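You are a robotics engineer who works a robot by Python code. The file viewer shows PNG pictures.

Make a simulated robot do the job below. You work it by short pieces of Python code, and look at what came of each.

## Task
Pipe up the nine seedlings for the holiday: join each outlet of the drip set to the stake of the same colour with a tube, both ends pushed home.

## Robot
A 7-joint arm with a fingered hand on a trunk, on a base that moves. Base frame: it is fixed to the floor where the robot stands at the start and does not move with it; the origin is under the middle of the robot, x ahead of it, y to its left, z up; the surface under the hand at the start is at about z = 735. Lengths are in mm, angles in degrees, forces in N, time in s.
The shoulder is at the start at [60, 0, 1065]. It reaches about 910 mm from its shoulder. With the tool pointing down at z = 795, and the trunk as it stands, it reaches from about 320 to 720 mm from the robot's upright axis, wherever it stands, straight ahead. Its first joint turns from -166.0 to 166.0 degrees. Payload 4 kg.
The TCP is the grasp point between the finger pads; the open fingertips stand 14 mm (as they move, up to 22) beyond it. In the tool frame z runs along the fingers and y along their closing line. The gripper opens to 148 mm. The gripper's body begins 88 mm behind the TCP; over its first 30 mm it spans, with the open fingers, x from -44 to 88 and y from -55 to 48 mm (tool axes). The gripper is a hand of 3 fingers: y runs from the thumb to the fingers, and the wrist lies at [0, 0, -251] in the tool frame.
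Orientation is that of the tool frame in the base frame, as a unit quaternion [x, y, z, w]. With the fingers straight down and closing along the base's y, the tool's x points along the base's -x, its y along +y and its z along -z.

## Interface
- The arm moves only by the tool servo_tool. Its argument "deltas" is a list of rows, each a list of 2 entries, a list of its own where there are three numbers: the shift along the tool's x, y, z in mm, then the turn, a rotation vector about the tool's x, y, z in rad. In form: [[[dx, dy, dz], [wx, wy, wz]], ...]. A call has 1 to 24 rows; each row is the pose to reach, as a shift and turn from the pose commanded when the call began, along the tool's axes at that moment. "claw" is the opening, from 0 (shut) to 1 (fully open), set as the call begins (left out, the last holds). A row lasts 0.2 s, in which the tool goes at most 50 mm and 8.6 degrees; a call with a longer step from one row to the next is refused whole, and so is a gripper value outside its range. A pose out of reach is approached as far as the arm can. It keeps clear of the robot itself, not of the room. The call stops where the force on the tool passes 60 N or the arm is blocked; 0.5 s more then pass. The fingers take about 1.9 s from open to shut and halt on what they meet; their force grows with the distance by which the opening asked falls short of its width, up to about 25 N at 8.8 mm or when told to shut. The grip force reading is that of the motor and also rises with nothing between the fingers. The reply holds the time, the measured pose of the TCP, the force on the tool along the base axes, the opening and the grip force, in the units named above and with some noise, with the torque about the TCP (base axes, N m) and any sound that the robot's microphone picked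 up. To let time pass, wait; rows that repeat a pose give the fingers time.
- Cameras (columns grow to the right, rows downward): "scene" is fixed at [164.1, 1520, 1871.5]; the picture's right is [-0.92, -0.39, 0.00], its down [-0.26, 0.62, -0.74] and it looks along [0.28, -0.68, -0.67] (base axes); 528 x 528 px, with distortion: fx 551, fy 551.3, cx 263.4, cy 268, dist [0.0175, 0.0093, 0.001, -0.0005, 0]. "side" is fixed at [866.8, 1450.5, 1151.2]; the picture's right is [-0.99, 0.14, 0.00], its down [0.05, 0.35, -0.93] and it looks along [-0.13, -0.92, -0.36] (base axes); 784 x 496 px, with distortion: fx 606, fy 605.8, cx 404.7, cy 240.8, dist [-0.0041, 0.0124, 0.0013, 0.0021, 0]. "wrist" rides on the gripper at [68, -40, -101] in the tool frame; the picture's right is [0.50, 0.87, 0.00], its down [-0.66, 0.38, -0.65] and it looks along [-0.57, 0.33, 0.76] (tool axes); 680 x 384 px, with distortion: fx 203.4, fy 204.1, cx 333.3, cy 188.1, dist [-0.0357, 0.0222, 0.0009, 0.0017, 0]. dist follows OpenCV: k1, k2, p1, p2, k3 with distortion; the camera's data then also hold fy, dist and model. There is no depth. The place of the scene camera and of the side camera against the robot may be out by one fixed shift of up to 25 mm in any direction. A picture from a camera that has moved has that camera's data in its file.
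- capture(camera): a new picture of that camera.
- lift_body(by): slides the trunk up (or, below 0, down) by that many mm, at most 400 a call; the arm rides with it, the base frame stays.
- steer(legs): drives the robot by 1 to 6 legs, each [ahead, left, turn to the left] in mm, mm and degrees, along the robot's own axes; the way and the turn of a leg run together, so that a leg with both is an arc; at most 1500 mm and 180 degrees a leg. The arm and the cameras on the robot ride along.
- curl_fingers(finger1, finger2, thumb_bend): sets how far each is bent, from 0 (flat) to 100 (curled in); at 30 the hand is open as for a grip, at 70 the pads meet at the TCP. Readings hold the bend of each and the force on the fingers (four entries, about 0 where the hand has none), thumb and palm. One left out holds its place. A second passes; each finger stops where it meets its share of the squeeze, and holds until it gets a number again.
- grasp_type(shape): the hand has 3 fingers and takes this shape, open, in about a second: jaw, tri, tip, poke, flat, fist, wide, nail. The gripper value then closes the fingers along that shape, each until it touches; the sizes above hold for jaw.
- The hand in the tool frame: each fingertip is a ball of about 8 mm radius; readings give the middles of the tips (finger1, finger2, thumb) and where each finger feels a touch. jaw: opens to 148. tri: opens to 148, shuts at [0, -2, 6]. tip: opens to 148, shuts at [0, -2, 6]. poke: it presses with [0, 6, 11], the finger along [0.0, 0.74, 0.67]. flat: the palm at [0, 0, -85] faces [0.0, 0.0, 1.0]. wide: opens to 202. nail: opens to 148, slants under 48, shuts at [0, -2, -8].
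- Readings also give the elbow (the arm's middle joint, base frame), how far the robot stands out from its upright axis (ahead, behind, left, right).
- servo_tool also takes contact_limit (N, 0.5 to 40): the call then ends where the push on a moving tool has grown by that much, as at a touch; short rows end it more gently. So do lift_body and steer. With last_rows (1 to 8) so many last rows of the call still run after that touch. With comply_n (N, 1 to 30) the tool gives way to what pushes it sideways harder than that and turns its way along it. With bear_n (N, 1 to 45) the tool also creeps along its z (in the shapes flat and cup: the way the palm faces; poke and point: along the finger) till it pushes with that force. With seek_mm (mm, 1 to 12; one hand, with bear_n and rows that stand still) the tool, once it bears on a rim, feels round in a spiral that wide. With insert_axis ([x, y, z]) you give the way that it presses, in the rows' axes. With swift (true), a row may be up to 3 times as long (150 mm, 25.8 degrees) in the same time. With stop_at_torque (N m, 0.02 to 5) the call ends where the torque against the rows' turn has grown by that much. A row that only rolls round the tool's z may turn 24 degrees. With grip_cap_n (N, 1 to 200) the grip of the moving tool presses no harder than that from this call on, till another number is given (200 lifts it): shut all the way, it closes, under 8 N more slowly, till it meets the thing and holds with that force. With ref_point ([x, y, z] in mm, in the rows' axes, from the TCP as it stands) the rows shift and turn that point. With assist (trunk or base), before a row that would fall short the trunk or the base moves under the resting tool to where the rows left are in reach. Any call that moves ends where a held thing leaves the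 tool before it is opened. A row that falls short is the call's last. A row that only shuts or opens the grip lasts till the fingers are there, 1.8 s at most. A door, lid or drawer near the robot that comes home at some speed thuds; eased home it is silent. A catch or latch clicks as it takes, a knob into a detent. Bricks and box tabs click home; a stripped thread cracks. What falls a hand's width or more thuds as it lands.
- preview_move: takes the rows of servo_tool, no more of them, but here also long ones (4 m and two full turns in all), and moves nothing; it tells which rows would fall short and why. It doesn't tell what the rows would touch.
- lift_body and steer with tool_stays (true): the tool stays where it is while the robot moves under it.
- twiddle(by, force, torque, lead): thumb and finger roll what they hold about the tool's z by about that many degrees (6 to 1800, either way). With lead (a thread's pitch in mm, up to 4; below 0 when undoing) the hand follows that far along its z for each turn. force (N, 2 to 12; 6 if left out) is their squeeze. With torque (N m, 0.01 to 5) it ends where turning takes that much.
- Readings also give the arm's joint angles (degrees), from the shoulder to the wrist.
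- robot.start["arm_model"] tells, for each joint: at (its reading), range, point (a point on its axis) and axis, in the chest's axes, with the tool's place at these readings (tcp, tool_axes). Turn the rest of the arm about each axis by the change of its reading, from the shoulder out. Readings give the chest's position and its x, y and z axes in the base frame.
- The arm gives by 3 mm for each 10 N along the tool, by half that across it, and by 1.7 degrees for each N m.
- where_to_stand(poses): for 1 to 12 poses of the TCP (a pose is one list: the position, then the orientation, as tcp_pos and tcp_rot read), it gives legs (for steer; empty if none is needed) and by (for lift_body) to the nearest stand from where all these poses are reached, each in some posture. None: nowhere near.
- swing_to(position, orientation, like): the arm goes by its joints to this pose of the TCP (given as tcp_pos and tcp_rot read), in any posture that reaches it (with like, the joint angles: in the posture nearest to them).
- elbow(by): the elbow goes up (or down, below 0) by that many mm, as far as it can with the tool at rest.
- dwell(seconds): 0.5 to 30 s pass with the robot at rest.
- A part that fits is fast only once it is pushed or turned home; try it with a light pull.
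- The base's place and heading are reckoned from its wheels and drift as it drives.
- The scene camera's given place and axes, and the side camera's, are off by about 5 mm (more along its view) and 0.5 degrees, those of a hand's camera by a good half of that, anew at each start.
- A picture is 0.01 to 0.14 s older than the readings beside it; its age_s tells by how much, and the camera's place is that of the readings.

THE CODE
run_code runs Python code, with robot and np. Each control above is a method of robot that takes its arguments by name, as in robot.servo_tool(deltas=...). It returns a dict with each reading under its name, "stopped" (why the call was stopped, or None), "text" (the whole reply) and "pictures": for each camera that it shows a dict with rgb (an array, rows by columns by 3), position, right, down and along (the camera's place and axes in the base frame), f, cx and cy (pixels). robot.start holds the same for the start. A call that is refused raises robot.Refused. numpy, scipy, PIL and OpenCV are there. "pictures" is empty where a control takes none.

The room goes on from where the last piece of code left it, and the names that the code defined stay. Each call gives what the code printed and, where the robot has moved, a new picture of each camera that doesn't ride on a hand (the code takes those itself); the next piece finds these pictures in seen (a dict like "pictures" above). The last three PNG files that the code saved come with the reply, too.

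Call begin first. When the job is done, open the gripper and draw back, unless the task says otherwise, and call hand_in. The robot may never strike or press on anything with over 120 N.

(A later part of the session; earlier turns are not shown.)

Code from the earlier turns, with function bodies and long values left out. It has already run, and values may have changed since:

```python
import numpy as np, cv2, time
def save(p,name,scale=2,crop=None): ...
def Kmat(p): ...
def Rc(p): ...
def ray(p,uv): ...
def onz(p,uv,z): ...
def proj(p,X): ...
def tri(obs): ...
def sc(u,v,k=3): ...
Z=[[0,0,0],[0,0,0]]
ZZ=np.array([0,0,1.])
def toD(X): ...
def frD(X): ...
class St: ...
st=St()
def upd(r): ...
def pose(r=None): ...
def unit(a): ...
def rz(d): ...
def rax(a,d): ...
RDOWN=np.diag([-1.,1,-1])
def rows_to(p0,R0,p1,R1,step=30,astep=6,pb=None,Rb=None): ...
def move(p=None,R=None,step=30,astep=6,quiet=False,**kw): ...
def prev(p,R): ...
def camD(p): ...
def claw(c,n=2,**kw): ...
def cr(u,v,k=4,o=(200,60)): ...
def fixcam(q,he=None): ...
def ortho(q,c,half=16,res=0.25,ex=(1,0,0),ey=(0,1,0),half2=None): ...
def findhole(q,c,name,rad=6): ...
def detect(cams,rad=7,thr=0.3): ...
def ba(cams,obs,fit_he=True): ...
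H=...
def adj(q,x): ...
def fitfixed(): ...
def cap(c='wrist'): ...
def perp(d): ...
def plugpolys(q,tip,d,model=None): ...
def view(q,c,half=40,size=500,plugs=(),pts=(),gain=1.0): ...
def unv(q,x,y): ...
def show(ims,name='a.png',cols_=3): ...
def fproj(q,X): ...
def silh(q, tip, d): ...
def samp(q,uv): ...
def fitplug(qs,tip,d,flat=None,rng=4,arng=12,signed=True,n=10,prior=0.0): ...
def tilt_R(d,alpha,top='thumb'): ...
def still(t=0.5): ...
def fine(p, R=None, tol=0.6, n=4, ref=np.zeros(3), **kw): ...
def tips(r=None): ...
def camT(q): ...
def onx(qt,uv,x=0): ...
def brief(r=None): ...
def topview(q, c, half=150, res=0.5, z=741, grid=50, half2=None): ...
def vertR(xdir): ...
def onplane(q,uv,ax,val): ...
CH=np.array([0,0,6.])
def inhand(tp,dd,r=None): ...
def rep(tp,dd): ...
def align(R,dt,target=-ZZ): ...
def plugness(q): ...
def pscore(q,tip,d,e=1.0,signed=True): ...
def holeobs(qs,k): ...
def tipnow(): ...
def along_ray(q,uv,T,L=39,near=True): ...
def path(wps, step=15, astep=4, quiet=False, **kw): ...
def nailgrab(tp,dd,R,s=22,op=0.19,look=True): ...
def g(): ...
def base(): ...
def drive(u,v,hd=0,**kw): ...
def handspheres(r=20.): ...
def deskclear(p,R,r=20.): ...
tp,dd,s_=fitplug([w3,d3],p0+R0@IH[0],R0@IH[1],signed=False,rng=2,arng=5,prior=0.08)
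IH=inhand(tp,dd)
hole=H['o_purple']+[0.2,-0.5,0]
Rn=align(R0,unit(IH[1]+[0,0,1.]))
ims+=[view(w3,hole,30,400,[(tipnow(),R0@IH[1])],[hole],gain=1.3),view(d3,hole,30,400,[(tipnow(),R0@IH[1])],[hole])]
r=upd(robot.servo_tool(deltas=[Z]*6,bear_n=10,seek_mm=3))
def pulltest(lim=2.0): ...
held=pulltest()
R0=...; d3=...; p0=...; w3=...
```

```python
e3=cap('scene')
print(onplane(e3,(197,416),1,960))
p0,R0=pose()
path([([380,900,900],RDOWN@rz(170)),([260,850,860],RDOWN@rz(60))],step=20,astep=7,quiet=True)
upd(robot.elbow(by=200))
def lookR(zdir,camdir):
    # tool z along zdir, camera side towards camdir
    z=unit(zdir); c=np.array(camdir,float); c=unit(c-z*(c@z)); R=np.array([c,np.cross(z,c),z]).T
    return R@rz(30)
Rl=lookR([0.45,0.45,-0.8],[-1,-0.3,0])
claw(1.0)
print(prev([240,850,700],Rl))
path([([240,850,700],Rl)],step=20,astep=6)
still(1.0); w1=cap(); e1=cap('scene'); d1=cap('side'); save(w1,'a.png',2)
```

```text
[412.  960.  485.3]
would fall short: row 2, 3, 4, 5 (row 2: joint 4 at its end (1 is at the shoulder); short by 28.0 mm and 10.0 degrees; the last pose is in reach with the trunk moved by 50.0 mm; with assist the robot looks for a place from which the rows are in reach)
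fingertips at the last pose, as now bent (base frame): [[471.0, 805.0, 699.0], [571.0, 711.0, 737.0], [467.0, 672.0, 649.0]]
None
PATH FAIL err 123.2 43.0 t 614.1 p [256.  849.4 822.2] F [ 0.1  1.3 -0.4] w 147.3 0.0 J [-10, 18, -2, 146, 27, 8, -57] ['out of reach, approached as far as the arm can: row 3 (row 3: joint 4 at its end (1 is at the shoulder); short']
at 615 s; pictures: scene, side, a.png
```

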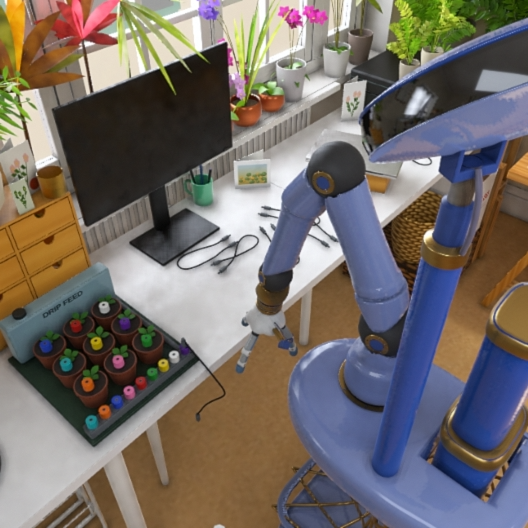

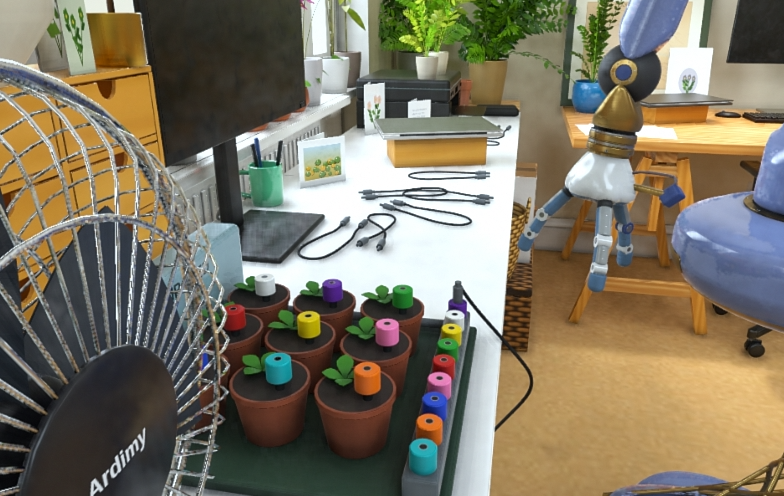

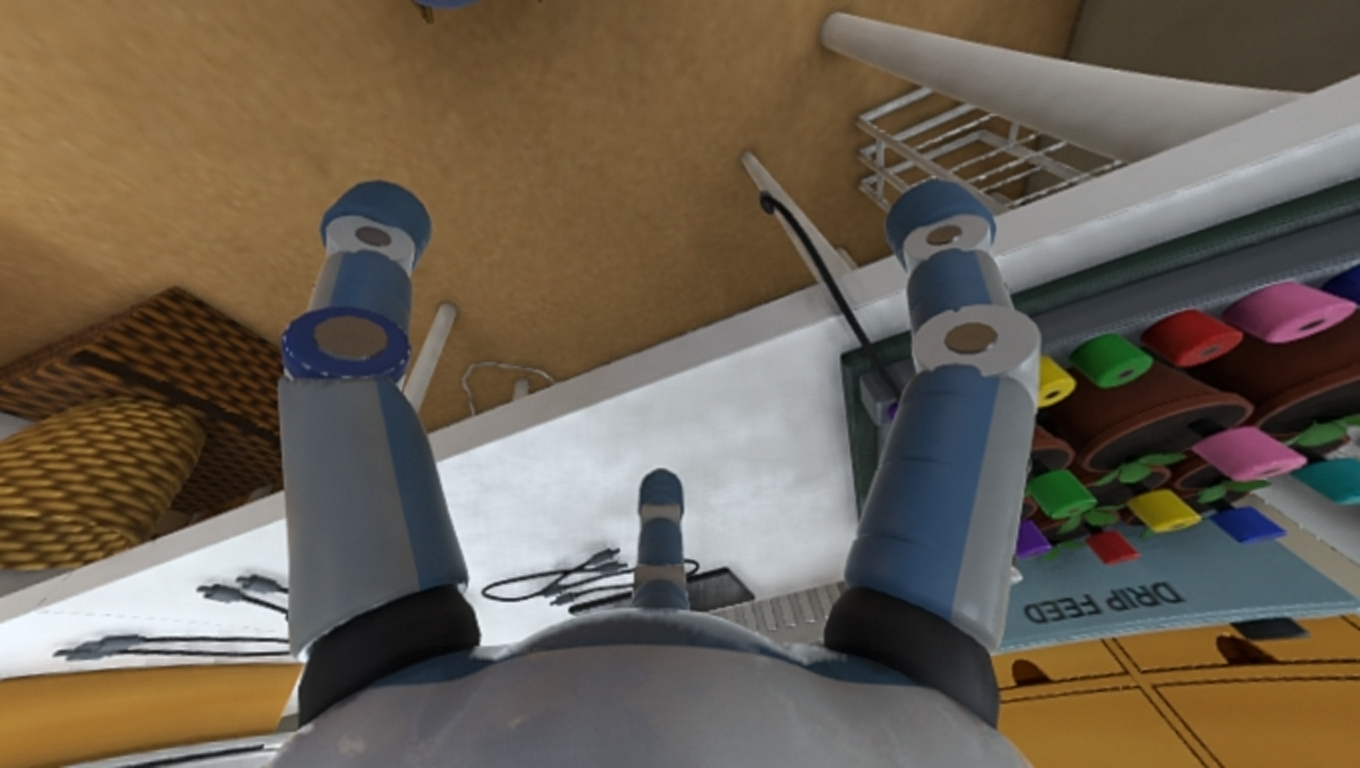

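```python
def curve3d(qa,pa,qb,pb):
    # pa: points in view a; pb: polyline in view b. returns the 3D points where each ray of a meets the polyline of b
    pb=np.array(pb,float); t=np.linspace(0,1,30)[:,None]; PB=np.concatenate([a+(b-a)*t for a,b in zip(pb[:-1],pb[1:])])
    out=[]
    for uv in pa:
        best=min((tri([(qa,uv),(qb,x)]) for x in PB[::2]),key=lambda o:np.linalg.norm(o[1][0])+np.linalg.norm(o[1][1])); out.append(best[0])
    return np.array(out)
print(tri([(w1,sc(768,203,2)),(e1,(197.5,413))]))
wp=[sc(*p,2) for p in[(890,392),(860,335),(830,282),(805,238),(785,213),(768,200)]]
print(curve3d(d1,[(500,333),(520,358),(531,380),(525,398),(510,414),(498,425)],w1,wp))
print(curve3d(e1,[(210,371),(221,385),(223,393),(213,399),(203,406),(198,413)],w1,wp))
print('leg',tri([(w1,sc(835,30,2)),(e1,(140,560))]), onz(w1,sc(835,30,2),0), onz(e1,(115,462),705),onz(w1,sc(1250,115,2),660))
show([view(w1,[400,960,560],120,500),view(e1,[370,960,620],200,500)])
```

```text
(array([408.1, 956.1, 492.9]), [array([0.8, 2.3]), array([1.2, 1.4])])
[[358.  941.8 743.3]
 [329.4 935.7 704.7]
 [312.4 928.2 667.5]
 [319.3 928.7 638. ]
 [337.3 935.6 612.8]
 [352.8 943.4 597.6]]
[[349.4 940.3 727.4]
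 [320.4 933.4 687.9]
 [319.8 930.1 649.9]
 [349.1 943.  609.7]
 [381.2 955.9 560.3]
 [402.2 961.7 512.4]]
leg (array([ 429.2, 1244.5,  -30.9]), [array([1.8, 3.6]), array([3.6, 2.3])]) [ 407.5 1226.8    0. ] [ 339.3 1247.6  705. ] [ 386.5 1216.7  660. ]
at 615 s; pictures: a.png
```

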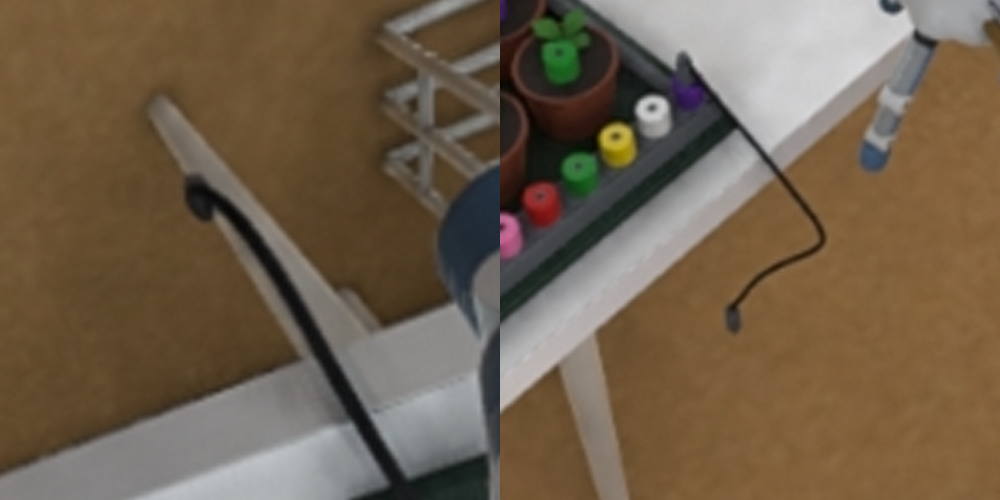

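```python
claw(0.5)
R1=lookR([0.1,0.2,-0.95],[-1,-0.3,0])
R2=lookR([0.35,0.45,-0.82],[-0.4,-1,0])
for p,R in(([265,850,700],R1),([300,870,530],R2)): print(deskclear(np.array(p,float),R,45))
ok=path([([265,850,800],R1),([265,850,680],R1),([300,870,530],R2)],step=20,astep=6)
still(1.0); w1=cap(); e1=cap('scene'); save(w1,'a.png',2)
```

```text
(np.float64(27.40138334583194), array([-54.3,  31.4, -37.2,  12.2]))
(np.float64(83.96692802132162), array([ -27.7,  -16. , -104. ,   17. ]))
t 622.6 p [300.7 869.4 530.2] F [ 0.3 -0.4  0.8] w 74.3 0.0 J [24, 88, 11, 116, -38, -39, -122] []
at 624 s; pictures: scene, side, a.png
```

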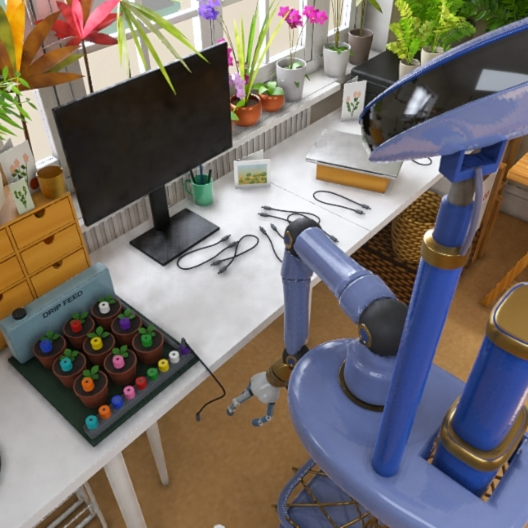

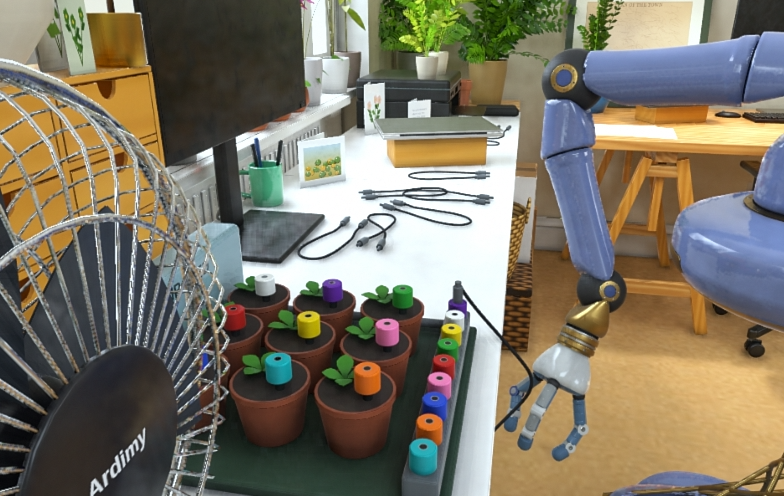

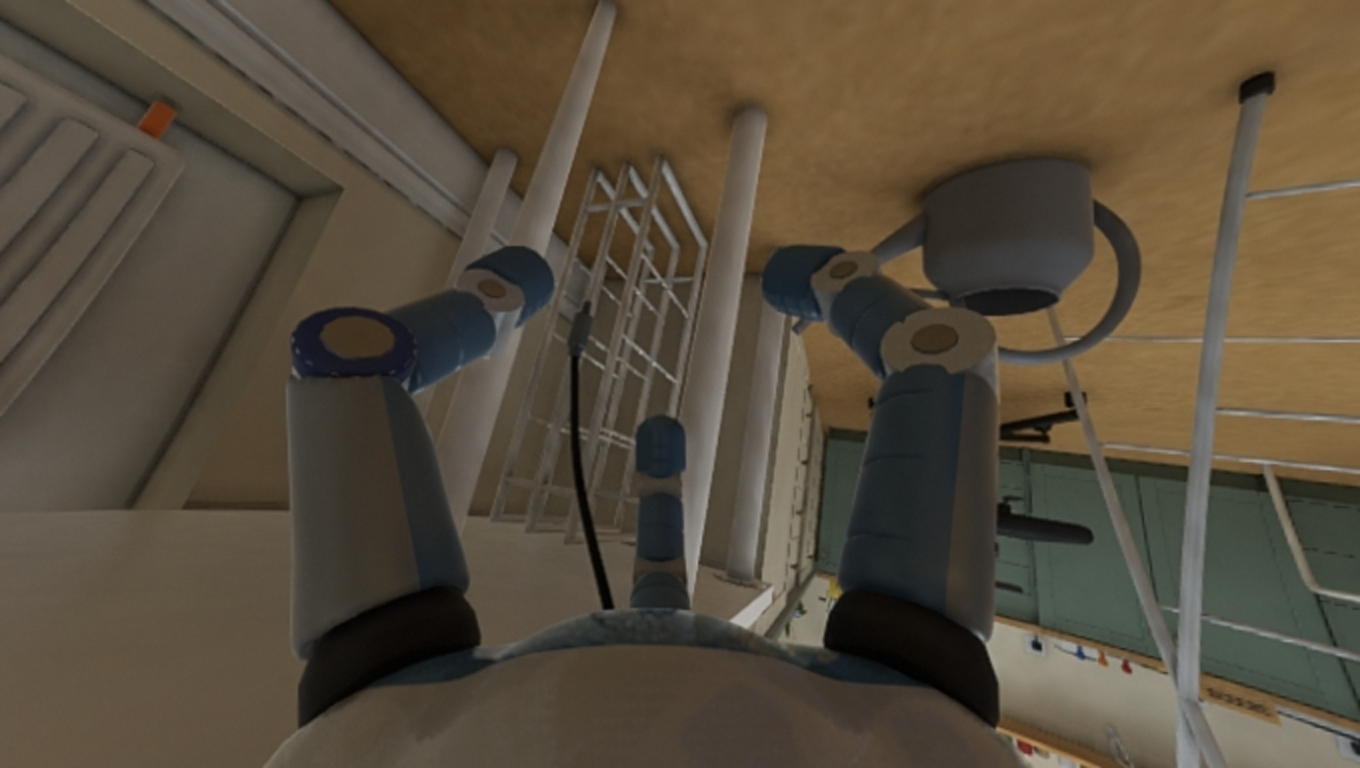

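```python
R3=lookR([0.4,0.1,-0.9],[-1,-0.2,0]); R3=lookR([0.42,0.3,-0.85],[0.1,-1,0])
print(deskclear(np.array([385,880,500.]),R3,45))
ok=path([([385,880,500],R3)],step=20,astep=6)
still(1.0); w2=cap(); e2=cap('scene')
T,e=tri([(w1,sc(589,302,2)),(e1,(196.8,421))]); C,e2_=tri([(w1,sc(575,355,2)),(e1,(198,411.5))]); print(T,C,e,e2_)
tp,dd,s_=fitplug([w1,w2],T,unit(T-C),signed=False,rng=8,arng=15,prior=0.0);print(tp,dd.round(3).tolist(),s_)
show([view(w1,tp-dd*19,60,450,[(tp,dd)],gain=1.5),view(w2,tp-dd*19,60,450,[(tp,dd)],gain=1.5),view(e2,tp-dd*19,60,450,[(tp,dd)])])
```

```text
(np.float64(31.031303978589463), array([   0.,    0., -220.,   38.]))
t 625.2 p [385.7 880.7 500.4] F [ 0.5 -0.3 -0.9] w 74.3 0.0 J [2, 88, 4, 102, -24, -39, -139] []
[411.1 963.7 460.1] [407.2 956.9 501.9] [array([-2. ,  0.7]), array([0.3, 1. ])] [array([-3.1,  1.2]), array([0.4, 1.4])]
[405.4 960.8 461.7] [0.038, 0.125, -0.991] 1.1200079788105703
at 626 s; pictures: scene, side, a.png
```

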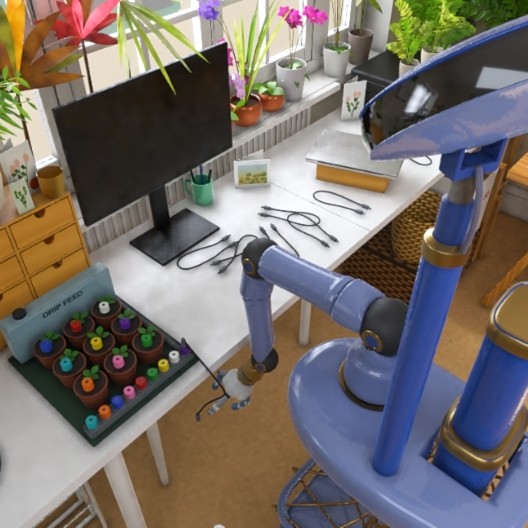

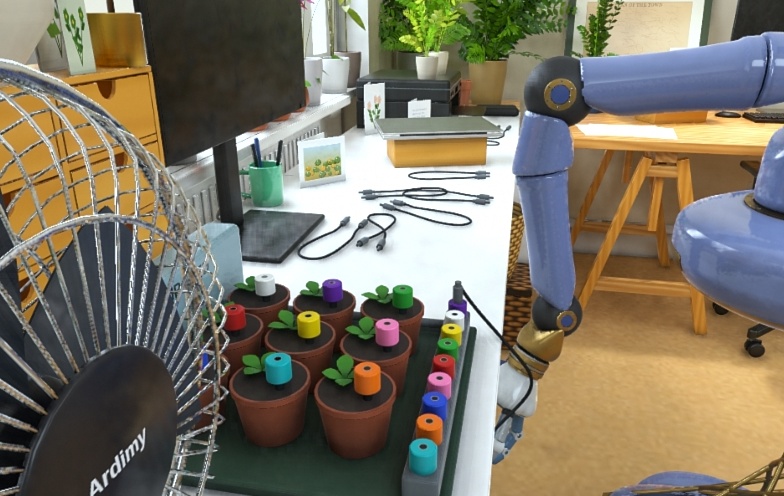

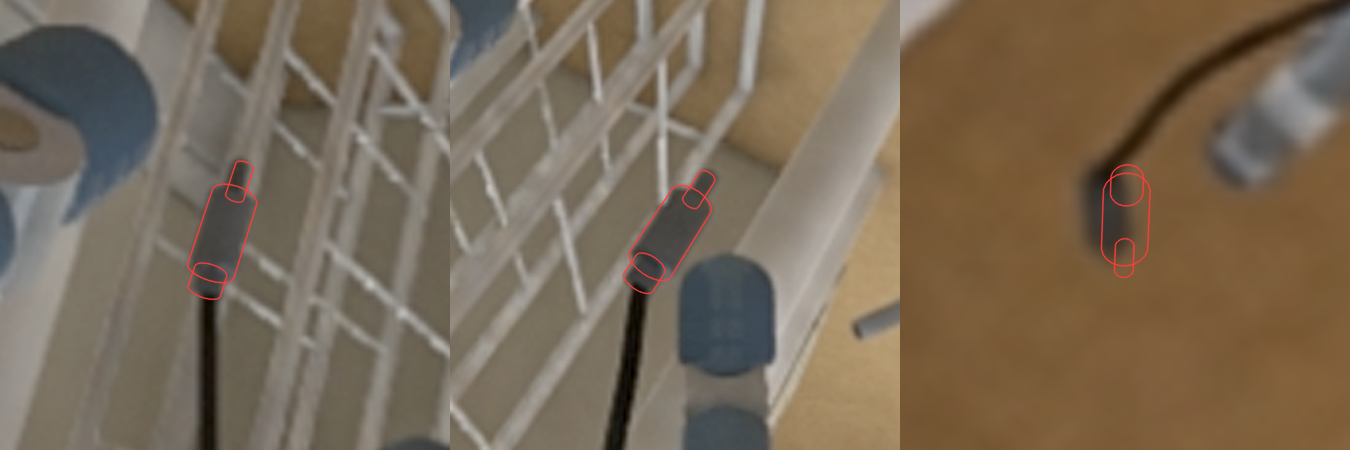

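```python
def gapR(h,gdir,gap=210):
    z=-unit(h); gd=np.array(gdir,float); gd=unit(gd-z*(gd@z)); R=np.array([gd,np.cross(z,gd),z]).T
    return R@rz(-gap),gd
h=unit([-0.42,-0.44,0.79])
R,gd=gapR(h,[0.25,0.5,0.2],210)
c=tp-dd*24.5
print(gd.round(2).tolist(),deskclear(c-R@CH,R,30),'theta',np.degrees(np.arccos(R[:,2]@dd)))
claw(0.32)
ok=path([(c-gd*60-R@CH,R),(c-gd*35-R@CH,R)],step=12,astep=5)
still(1.0); w3=cap()
tp2,dd2,s_=fitplug([w1,w2,w3],tp,dd,signed=False,rng=2,arng=6,prior=0.02);print(tp2,dd2.round(3).tolist(),s_)
show([view(w3,c,70,600,[(tp2,dd2)],gain=1.5)])
```

```text
[0.32, 0.75, 0.58] (np.float64(25.7576142316792), array([   0.,    0., -220.,   38.])) theta 31.04776110129274
t 629.6 p [389.8 928.1 469.8] F [-0.2 -0.8 -0.5] w 48.4 0.0 J [-3, 96, 1, 93, -36, -43, -146] []
[405.6 961.1 461.9] [0.028, 0.105, -0.994] 1.1979346566529252
at 631 s; pictures: scene, side, a.png
```

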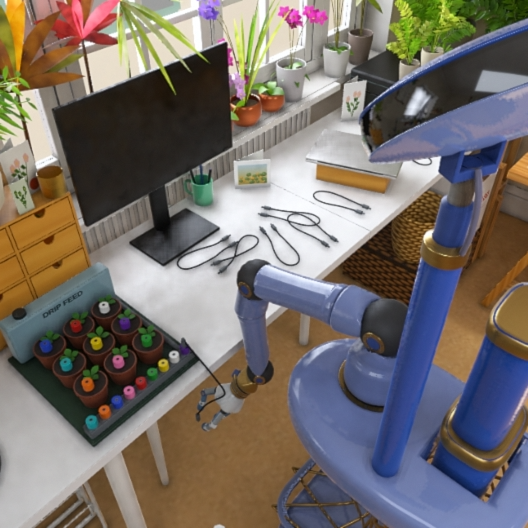

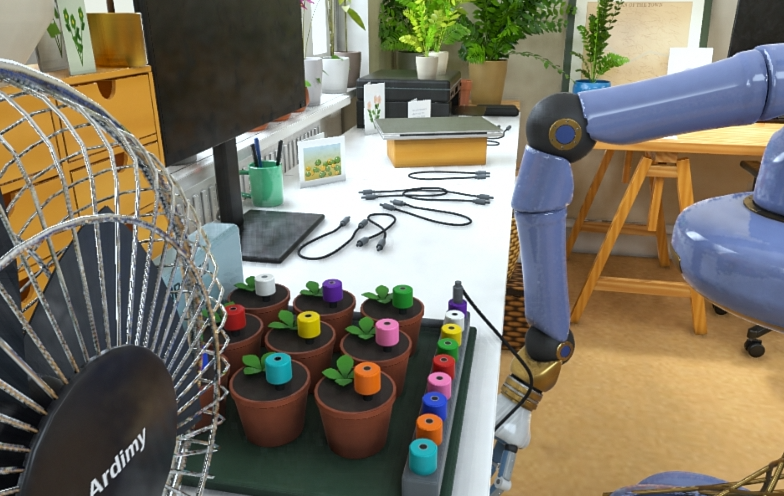

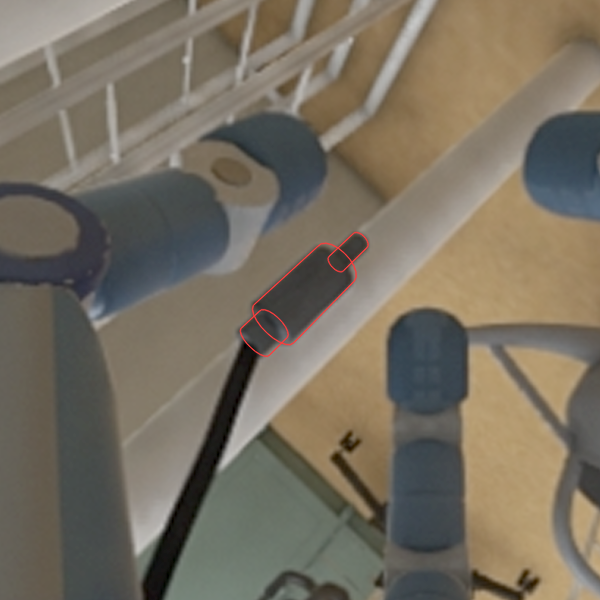

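```python
tp,dd=tp2,dd2; c=tp-dd*24.5
ok=path([(c+gd*3-R@CH,R)],step=5,astep=5,contact_limit=3)
still(2.0); w4=cap(); still(0.5); w5=cap()
res=[fitplug([q],tp,dd,signed=False,rng=5,arng=8,prior=0.05) for q in(w4,w5)]
for a in res: print(a); rep(*a[:2])
show([view(q,c,50,500,[(tp,dd)],gain=1.5) for q in(w4,w5)])
```

```text
t 632.8 p [404.1 959.3 492.6] F [-1.  -0.1 -0.2] w 48.4 0.1 J [-6, 92, 3, 95, -32, -41, -146] []
(array([406.9, 972. , 467.2]), array([ 0.,  0., -1.]), np.float64(1.349043135518286))
tip in tool [-0.6  9.7 27. ] dir [0.38, 0.43, 0.82] theta 35 axis at z=6: [-10.6  -1.4   6. ] s=25.8
(array([406.8, 971. , 468.2]), array([ 0. ,  0.1, -1. ]), np.float64(1.417004871550298))
tip in tool [-0.2  9.3 25.8] dir [0.36, 0.44, 0.83] theta 34 axis at z=6: [-8.7 -1.2  6. ] s=24.0
at 636 s; pictures: scene, side, a.png
```

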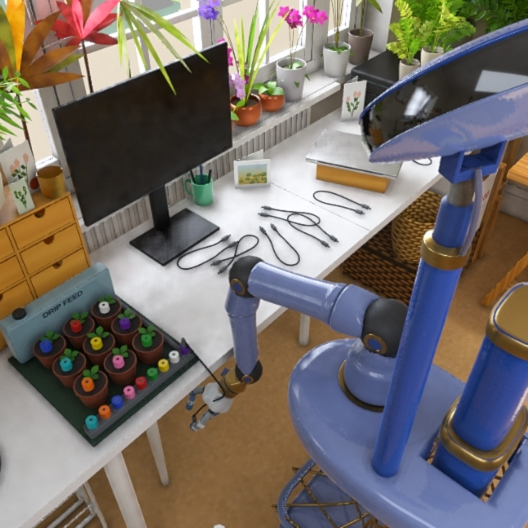

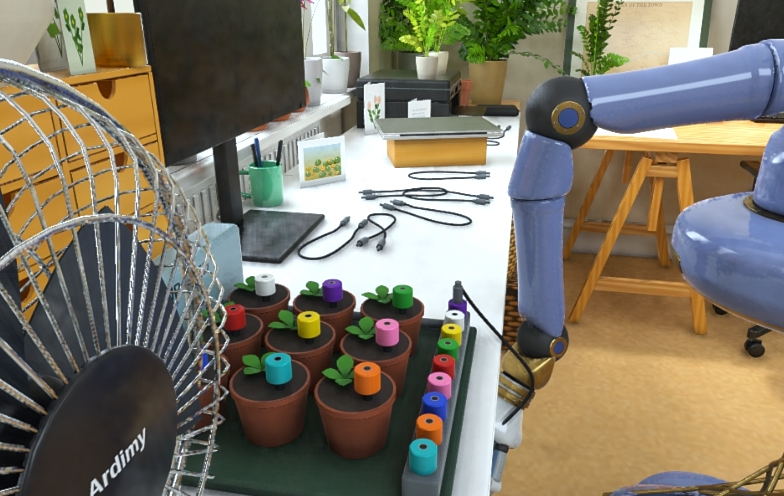

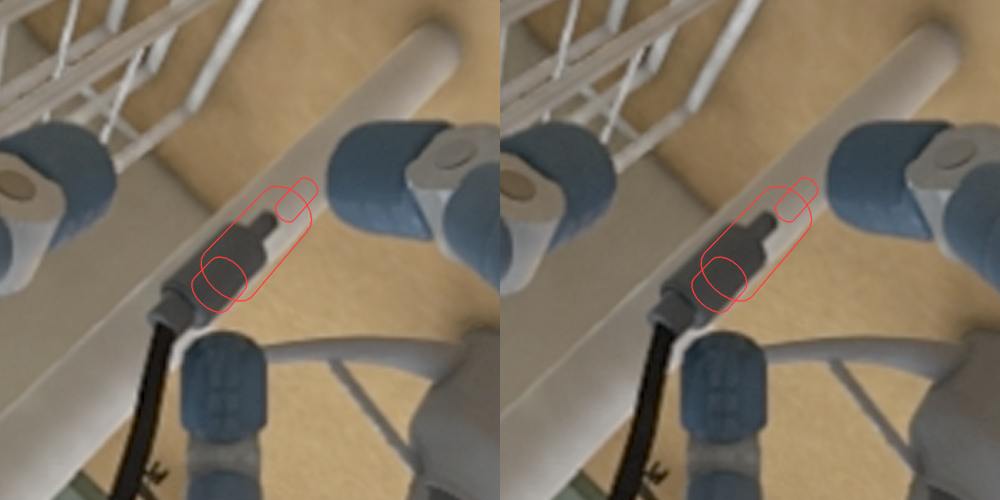

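```python
p0,R0=pose()
gt=unit([-0.9,-0.3,0]); ax=R0@np.cross([0,0,1.],gt)
piv=p0+R0@np.array([0,0,-100.])
Q=rax(ax,7.0); R=Q@R0; p=piv+Q@(p0-piv)+R@[0,0,-3]
print(deskclear(p,R,30))
ok=path([(p,R)],step=5,astep=2,contact_limit=3)
still(2.0); w4=cap()
a=fitplug([w4],*res[1][:2],signed=False,rng=4,arng=6,prior=0.08); print(a); rep(*a[:2])
show([view(w4,p+R@CH,50,500,[a[:2]],[p+R@CH],gain=1.5)])
```

```text
(np.float64(29.002134498590266), array([   0.,    0., -220.,   38.]))
t 636.8 p [404.6 966.5 503. ] F [0.3 0.2 0.8] w 48.4 0.0 J [-1, 94, 5, 94, -41, -46, -145] []
(array([404.5, 970.9, 463.6]), array([ 0. ,  0.1, -1. ]), np.float64(1.4207387765042816))
tip in tool [16.2 19.1 30.8] dir [0.46, 0.47, 0.75] theta 41 axis at z=6: [0.9 3.4 6. ] s=33.1
at 639 s; pictures: scene, side, a.png
```

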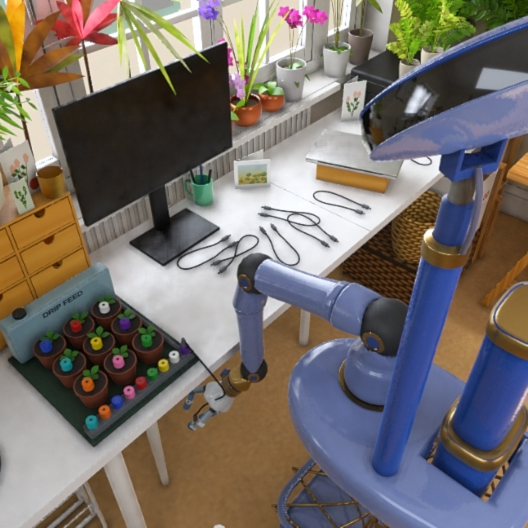

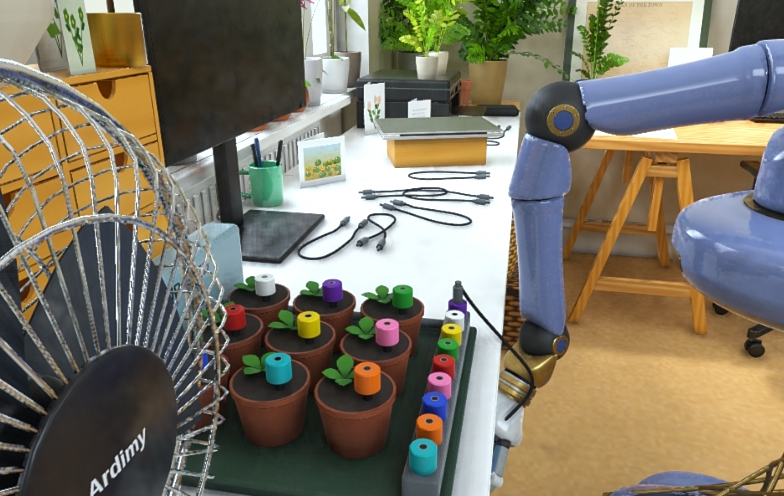

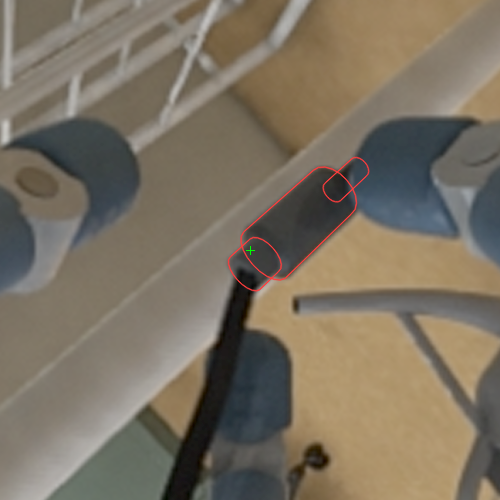

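```python
p0,R0=pose()
move(p0+a[1]*6.5,R0,quiet=True)
ims=[]
for op in(0.17,0.11):
    claw(op,n=3); g(); ims.append(view(cap(),pose()[0]+R0@CH,35,400,gain=1.6))
claw(0.0,n=5,grip_cap_n=2); g(); print(st.r.get('touch')); ims.append(view(cap(),pose()[0]+R0@CH,35,400,gain=1.6))
claw(0.0,n=4,grip_cap_n=6); g(); print(st.r.get('touch')); w4=cap(); ims.append(view(w4,pose()[0]+R0@CH,35,400,gain=1.6))
show(ims,cols_=4)
```

```text
w 24.9 [[16.5, 10.0, 6.5], [-17.0, 9.7, 6.3], [-0.2, -20.3, 6.2]] [0.1, 0.0] 0.1
w 17.2 [[12.9, 7.6, 4.9], [-13.9, 7.9, 6.0], [-0.2, -16.2, 5.4]] [0.1, 0.0] 0.0
w 0.1 [[6.7, 3.6, 6.9], [-6.3, 4.2, 6.7], [-0.3, -7.9, 7.2]] [0.0, 0.0] 0.0
None
w 0.1 [[6.5, 4.1, 5.8], [-6.3, 4.2, 6.7], [-0.3, -7.6, 6.9]] [0.1, 0.0] 0.0
None
at 647 s; pictures: scene, side, a.png
```

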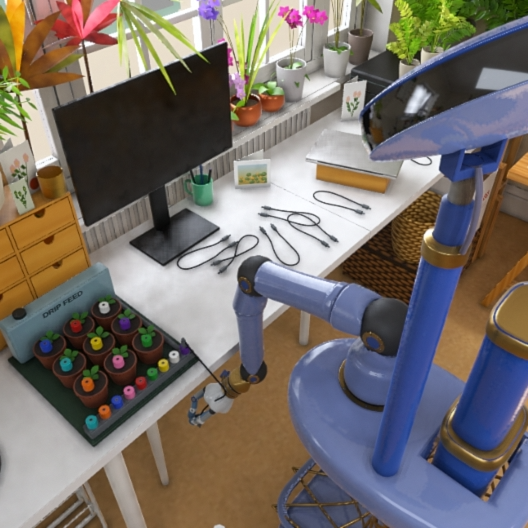

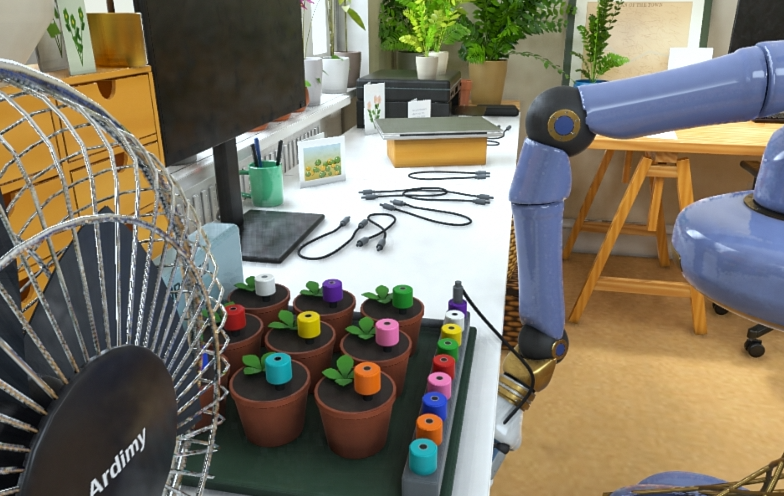

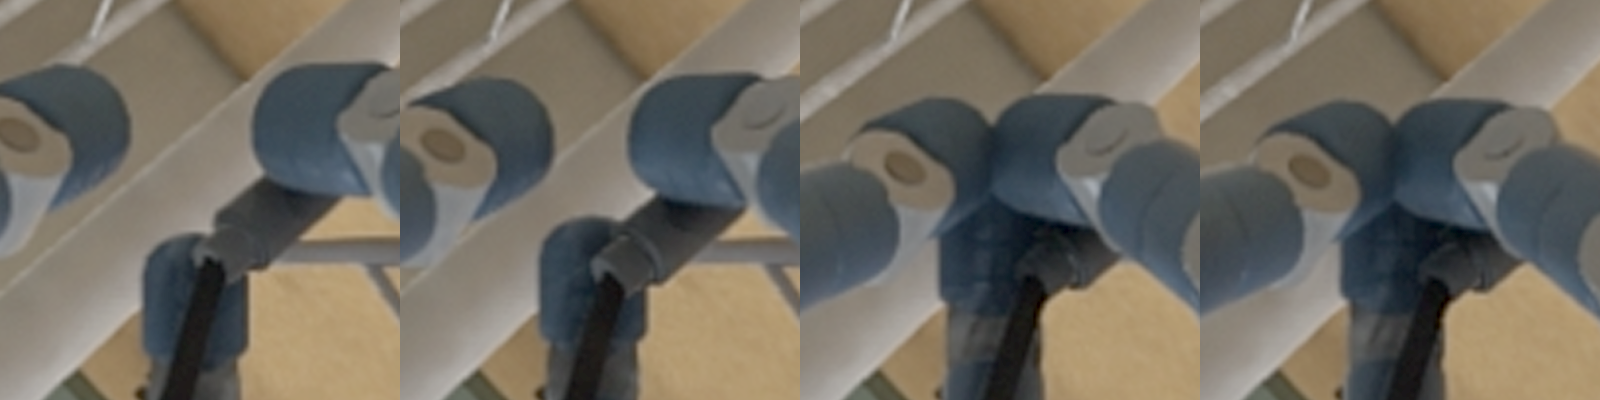

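```python
claw(0.45,n=3,grip_cap_n=200)
p0,R0=pose(); gdn=R0@np.array([np.cos(np.radians(210)),np.sin(np.radians(210)),0])
path([(p0-gdn*25-R0[:,2]*5,None),([385,880,500],R3)],step=10,astep=4,quiet=True)
upd(robot.lift_body(by=-200,tool_stays=True)); brief(); print(toD(st.r['elbow']))
still(4.0); wA=cap(); eA=cap('scene'); dA_=cap('side')
path([([320,880,520],R2)],step=15,astep=5,quiet=True)
still(0.6); wB=cap()
tp,dd,s_=fitplug([wA,wB],[405,961,462],[0.03,0.1,-1],signed=False,rng=8,arng=12,prior=0.0);print(tp,dd.round(3).tolist(),s_)
show([view(q,tp-dd*40,90,450,[(tp,dd)],gain=1.5) for q in(wA,wB,eA)])
```

```text
t 653.5 p [385.8 878.2 500.5] F [0.5 0.3 0. ] w 66.0 0.1 J [3, 82, 4, 109, -24, -39, -139] ['out of reach, approached as far as the arm can: row 1']
[ 305.8  779.1 1041.6]
[403.7 962.6 463.7] [0.135, 0.252, -0.958] 1.0443895642935517
at 660 s; pictures: scene, side, a.png
```

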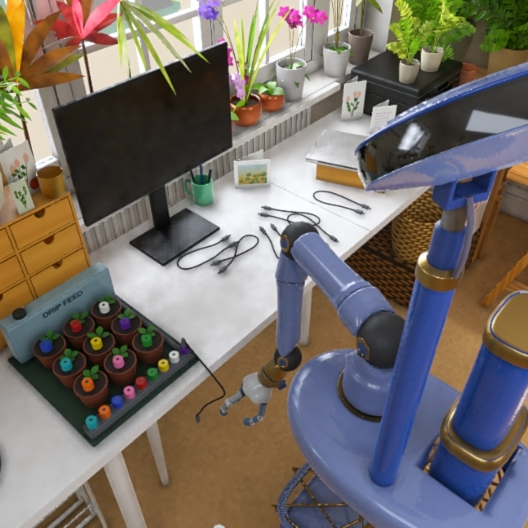

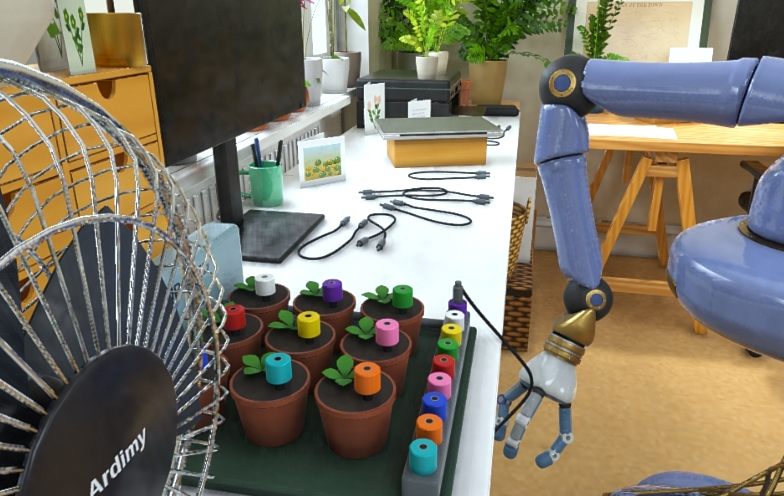

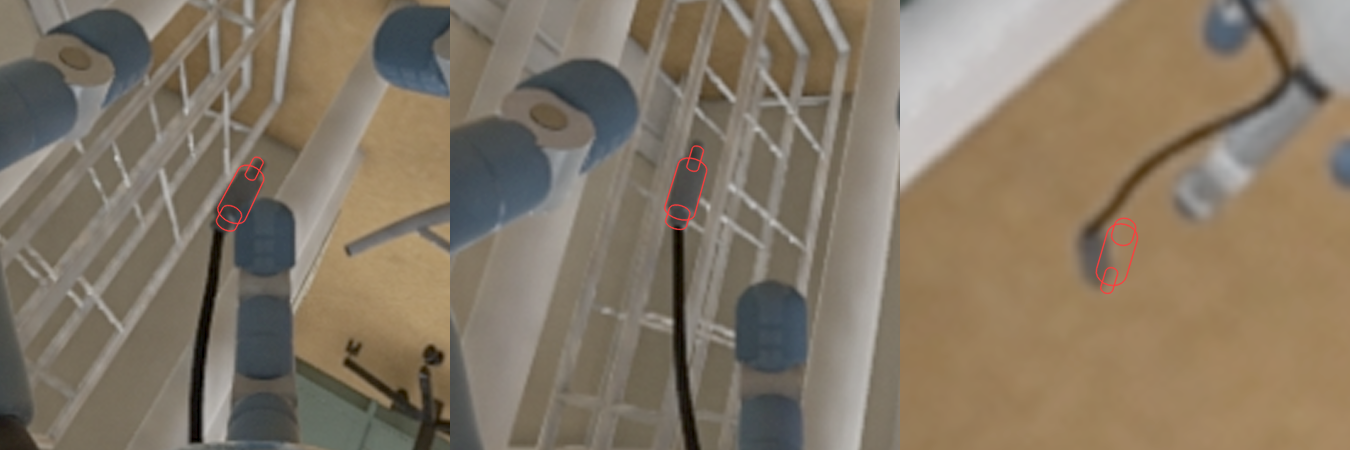

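```python
print(st.r['chest position'])
TUBE=np.array([[403,958,503],[394,957,530],[381,954,560],[366,949,585],[349,943,610],[332,935,630],[319,930,650],[316,930,670],[320,933,688],[332,936,706],[349,940,727]],float)
def densify(P,n=5): return np.concatenate([a+(b-a)*np.linspace(0,1,n,endpoint=False)[:,None] for a,b in zip(P[:-1],P[1:])])
def tubeclear(p,R,P,r=25.):
    S=handspheres(r); X=p+S[:,:3]@R.T; P=densify(P)
    D=np.linalg.norm(X[:,None]-P[None],axis=2)-S[:,3:4]-2.5; i,j=np.unravel_index(np.argmin(D),D.shape); return D[i,j],S[i]
tp,dd=np.array([405.5,961,462]),unit([0.03,0.1,-1]); c=tp-dd*26
R_old,_=gapR(unit([-0.42,-0.44,0.79]),[0.25,0.5,0.2],210); print('old',tubeclear(c+gd*3-R_old@CH,R_old,TUBE,30))
for hu in(-0.34,-0.38,-0.42):
  for hv in(-0.45,-0.5,-0.55,-0.6):
    h=np.array([hu,hv,np.sqrt(1-hu*hu-hv*hv)]); R,g_=gapR(h,-dd,210); p=c+g_*2-R@CH
    print(hu,hv,'theta %.0f'%np.degrees(np.arccos(-h@dd)),'desk %.0f'%deskclear(p,R,25)[0],'tube %.1f'%tubeclear(p,R,TUBE)[0],tubeclear(p,R,TUBE)[1])
```

```text
[165.0, 780.0, 1027.1]
old (np.float64(-10.552442180297888), array([ -32.,    0., -104.,   17.]))
-0.34 -0.45 theta 29 desk 3 tube -9.1 [ -27.7   16.  -104.    17. ]
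-0.34 -0.5 theta 32 desk 4 tube -1.6 [ -27.7   16.  -104.    17. ]
-0.34 -0.55 theta 35 desk 7 tube 2.6 [-38.1  22.  -78.5  12.8]
-0.34 -0.6 theta 38 desk 13 tube 7.1 [-39.9  23.  -71.3  12.7]
-0.38 -0.45 theta 31 desk 13 tube -7.5 [ -27.7   16.  -104.    17. ]
-0.38 -0.5 theta 33 desk 15 tube -2.2 [ -32.    0. -104.   17.]
-0.38 -0.55 theta 36 desk 19 tube 3.4 [ -32.    0. -104.   17.]
-0.38 -0.6 theta 40 desk 24 tube 8.6 [-39.9  23.  -71.3  12.7]
-0.42 -0.45 theta 33 desk 23 tube -7.1 [ -32.    0. -104.   17.]
-0.42 -0.5 theta 35 desk 27 tube -2.2 [ -32.    0. -104.   17.]
-0.42 -0.55 theta 38 desk 30 tube 4.0 [ -32.    0. -104.   17.]
-0.42 -0.6 theta 41 desk 36 tube 10.4 [-39.9  23.  -71.3  12.7]
at 660 s; pictures: none, as the robot has not moved
```

```python
h=unit([-0.38,-0.55,0.744]); R,gd=gapR(h,-dd,210)
path([(c-gd*70-R@CH+h*10,R),(c-gd*48-R@CH,R)],step=12,astep=5,quiet=True); still(0.6); wC=cap()
claw(0.32)
path([(c-gd*22-R@CH,R)],step=8,astep=5,quiet=True); still(0.6); wD=cap()
tp,dd,s_=fitplug([wB,wC,wD],tp,dd,signed=False,rng=4,arng=8,prior=0.02);print(tp,dd.round(3).tolist(),s_)
show([view(q,tp-dd*20,50,450,[(tp,dd)],gain=1.5) for q in(wB,wC,wD)])
```

```text
[401.7 960.7 462.2] [-0.012, 0.062, -0.998] 1.3545000487053804
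at 666 s; pictures: scene, side, a.png
```

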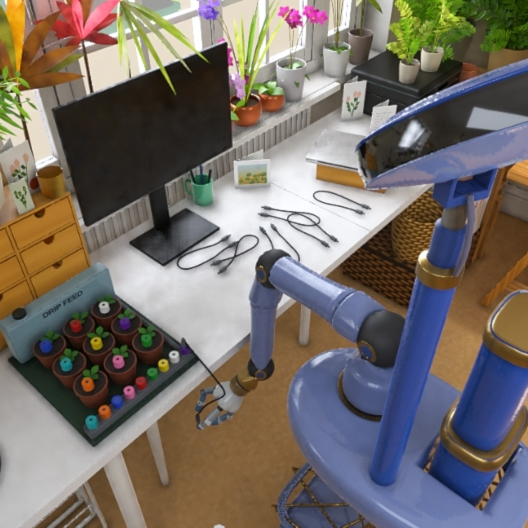

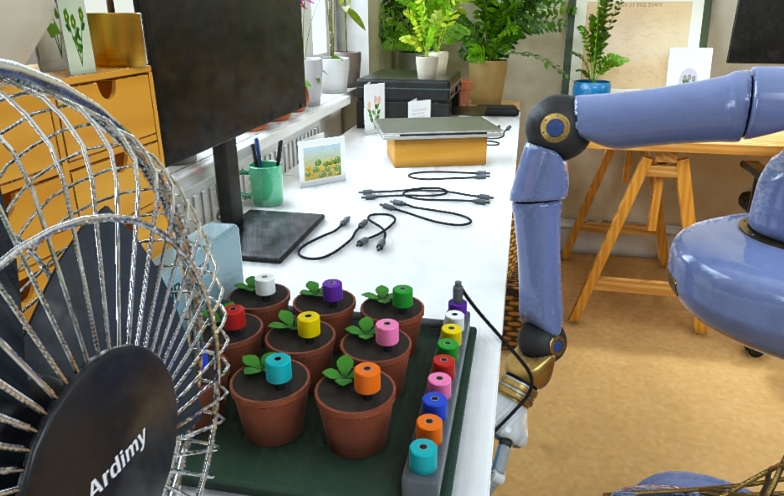

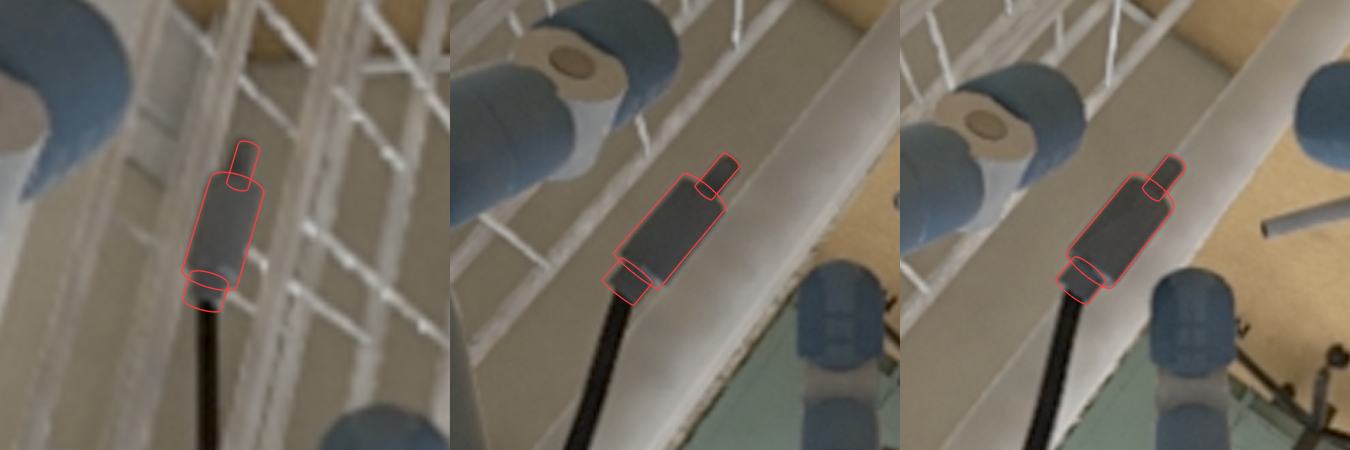

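```python
c=tp-dd*26.5
path([(c-gd*6-R@CH,R)],step=6,quiet=True); print(fine(c+gd*2,R,ref=CH,tol=0.7))
claw(0.2)
still(0.6); wE=cap()
a=fitplug([wE],tp,dd,signed=False,rng=2,arng=4,prior=0.15); print(a[0]-tp,a[1]); rep(*a[:2])
ims=[view(wE,c,35,400,[(tp,dd)],gain=1.6)]
if np.linalg.norm(a[0]-tp)<3.5:
    claw(0.0,n=5,grip_cap_n=3); g(); print(st.r.get('touch')); ims.append(view(cap(),c,35,400,gain=1.6))
    claw(0.0,n=4,grip_cap_n=10); g(); print(st.r.get('touch')); w4=cap(); ims.append(view(w4,c,35,400,gain=1.6))
show(ims,cols_=4)
```

```text
[-0.2  0.2  0.6]
[1.9 0.4 2.3] [-0.  0. -1.]
tip in tool [14.1  7.4 25.2] dir [0.56, 0.33, 0.76] theta 41 axis at z=6: [-0.1 -0.9  6. ] s=25.4
w 6.8 [[7.7, 4.7, 5.2], [-12.7, 8.8, 6.3], [0.5, -12.7, 6.0]] [1.6, 3.6] 3.5
[[2.1, 1.7, 7.7], [-9.2, 3.9, 6.4], [-2.1, -5.9, 6.5]]
w 7.9 [[6.7, 3.3, 5.3], [-12.1, 7.7, 6.0], [0.2, -10.2, 5.6]] [5.1, 8.3] 7.9
[[2.1, 1.6, 6.7], [-9.4, 4.8, 5.2], [-2.8, -5.7, 6.5]]
at 673 s; pictures: scene, side, a.png
```

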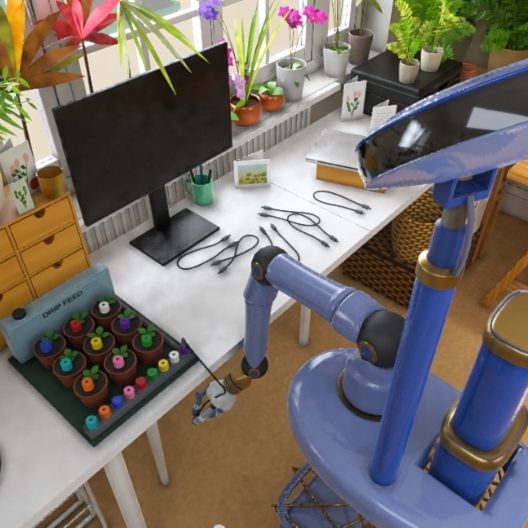

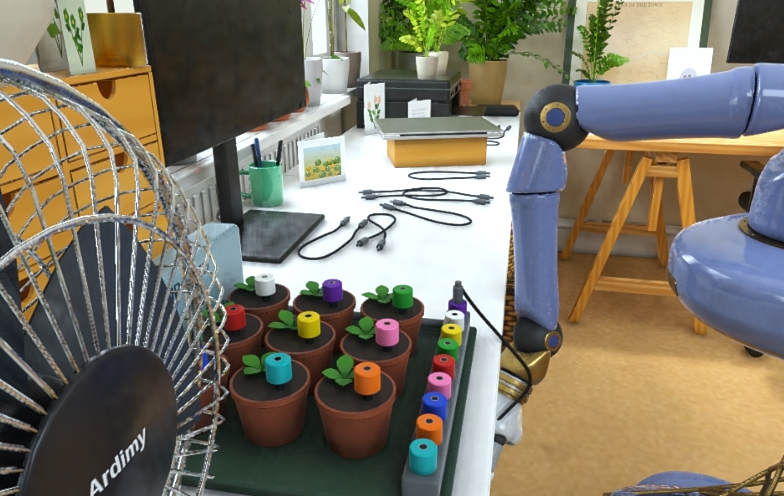

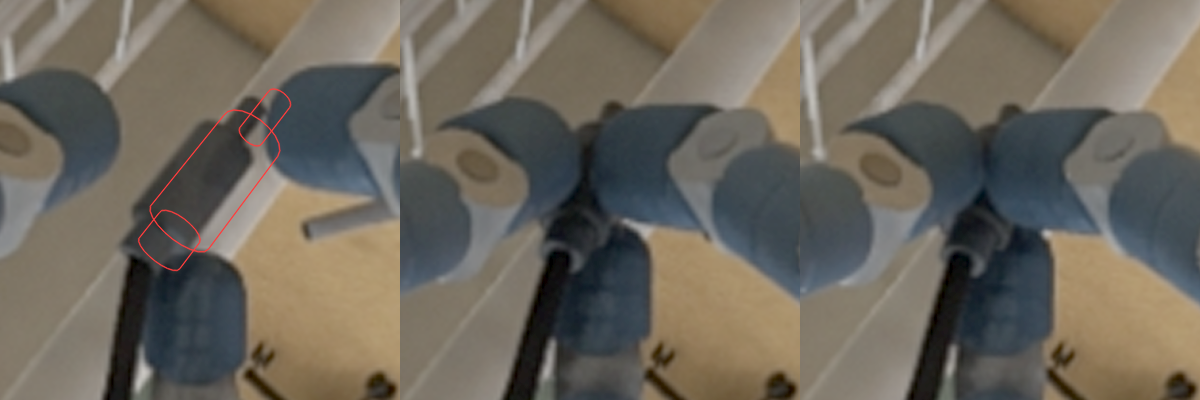

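```python
p0,R0=pose()
Ru=align(R0,unit([0.36,0.2,0.91]))
ok=path([(p0+[-70,-10,15],None),([285,935,560],None),([275,930,700],Ru),([290,930,860],Ru)],step=14,astep=3); g()
still(1.0); w3=cap(); d3=cap('side'); e3=cap('scene'); p0,R0=pose()
IH=(np.array([5,5,29.]),unit([0.36,0.2,0.91]))
tp,dd,s_=fitplug([w3,d3],p0+R0@IH[0],R0@IH[1],signed=False,rng=4,arng=12,prior=0.02);print(tp,dd.round(3).tolist(),s_); rep(tp,dd)
show([view(w3,tp-dd*19,30,400,[(tp,dd)],gain=1.5),view(d3,tp-dd*19,35,400,[(tp,dd)]),view(d3,p0-ZZ*60,180,400)],cols_=4)
```

```text
t 681.2 p [290.8 929.6 859.9] F [ 0.6 -0.9 -0.2] w 7.6 10.4 J [55, 23, 72, 144, -33, 11, -128] ['touch: [[1.3, 2.0, 6.5], [-9.1, 5.1, 4.8], [-2.3, -6.3, 5.5]]']
w 7.6 [[6.7, 3.3, 5.3], [-12.1, 7.7, 6.0], [0.2, -10.2, 5.6]] [5.2, 11.9] 10.7
[296.4 940.5 828.9] [0.106, 0.132, -0.986] 1.4642940582069943
tip in tool [ 0.6  2.5 33.1] dir [0.23, 0.12, 0.97] theta 15 axis at z=6: [-5.7 -0.8  6. ] s=28.0
at 683 s; pictures: scene, side, a.png
```

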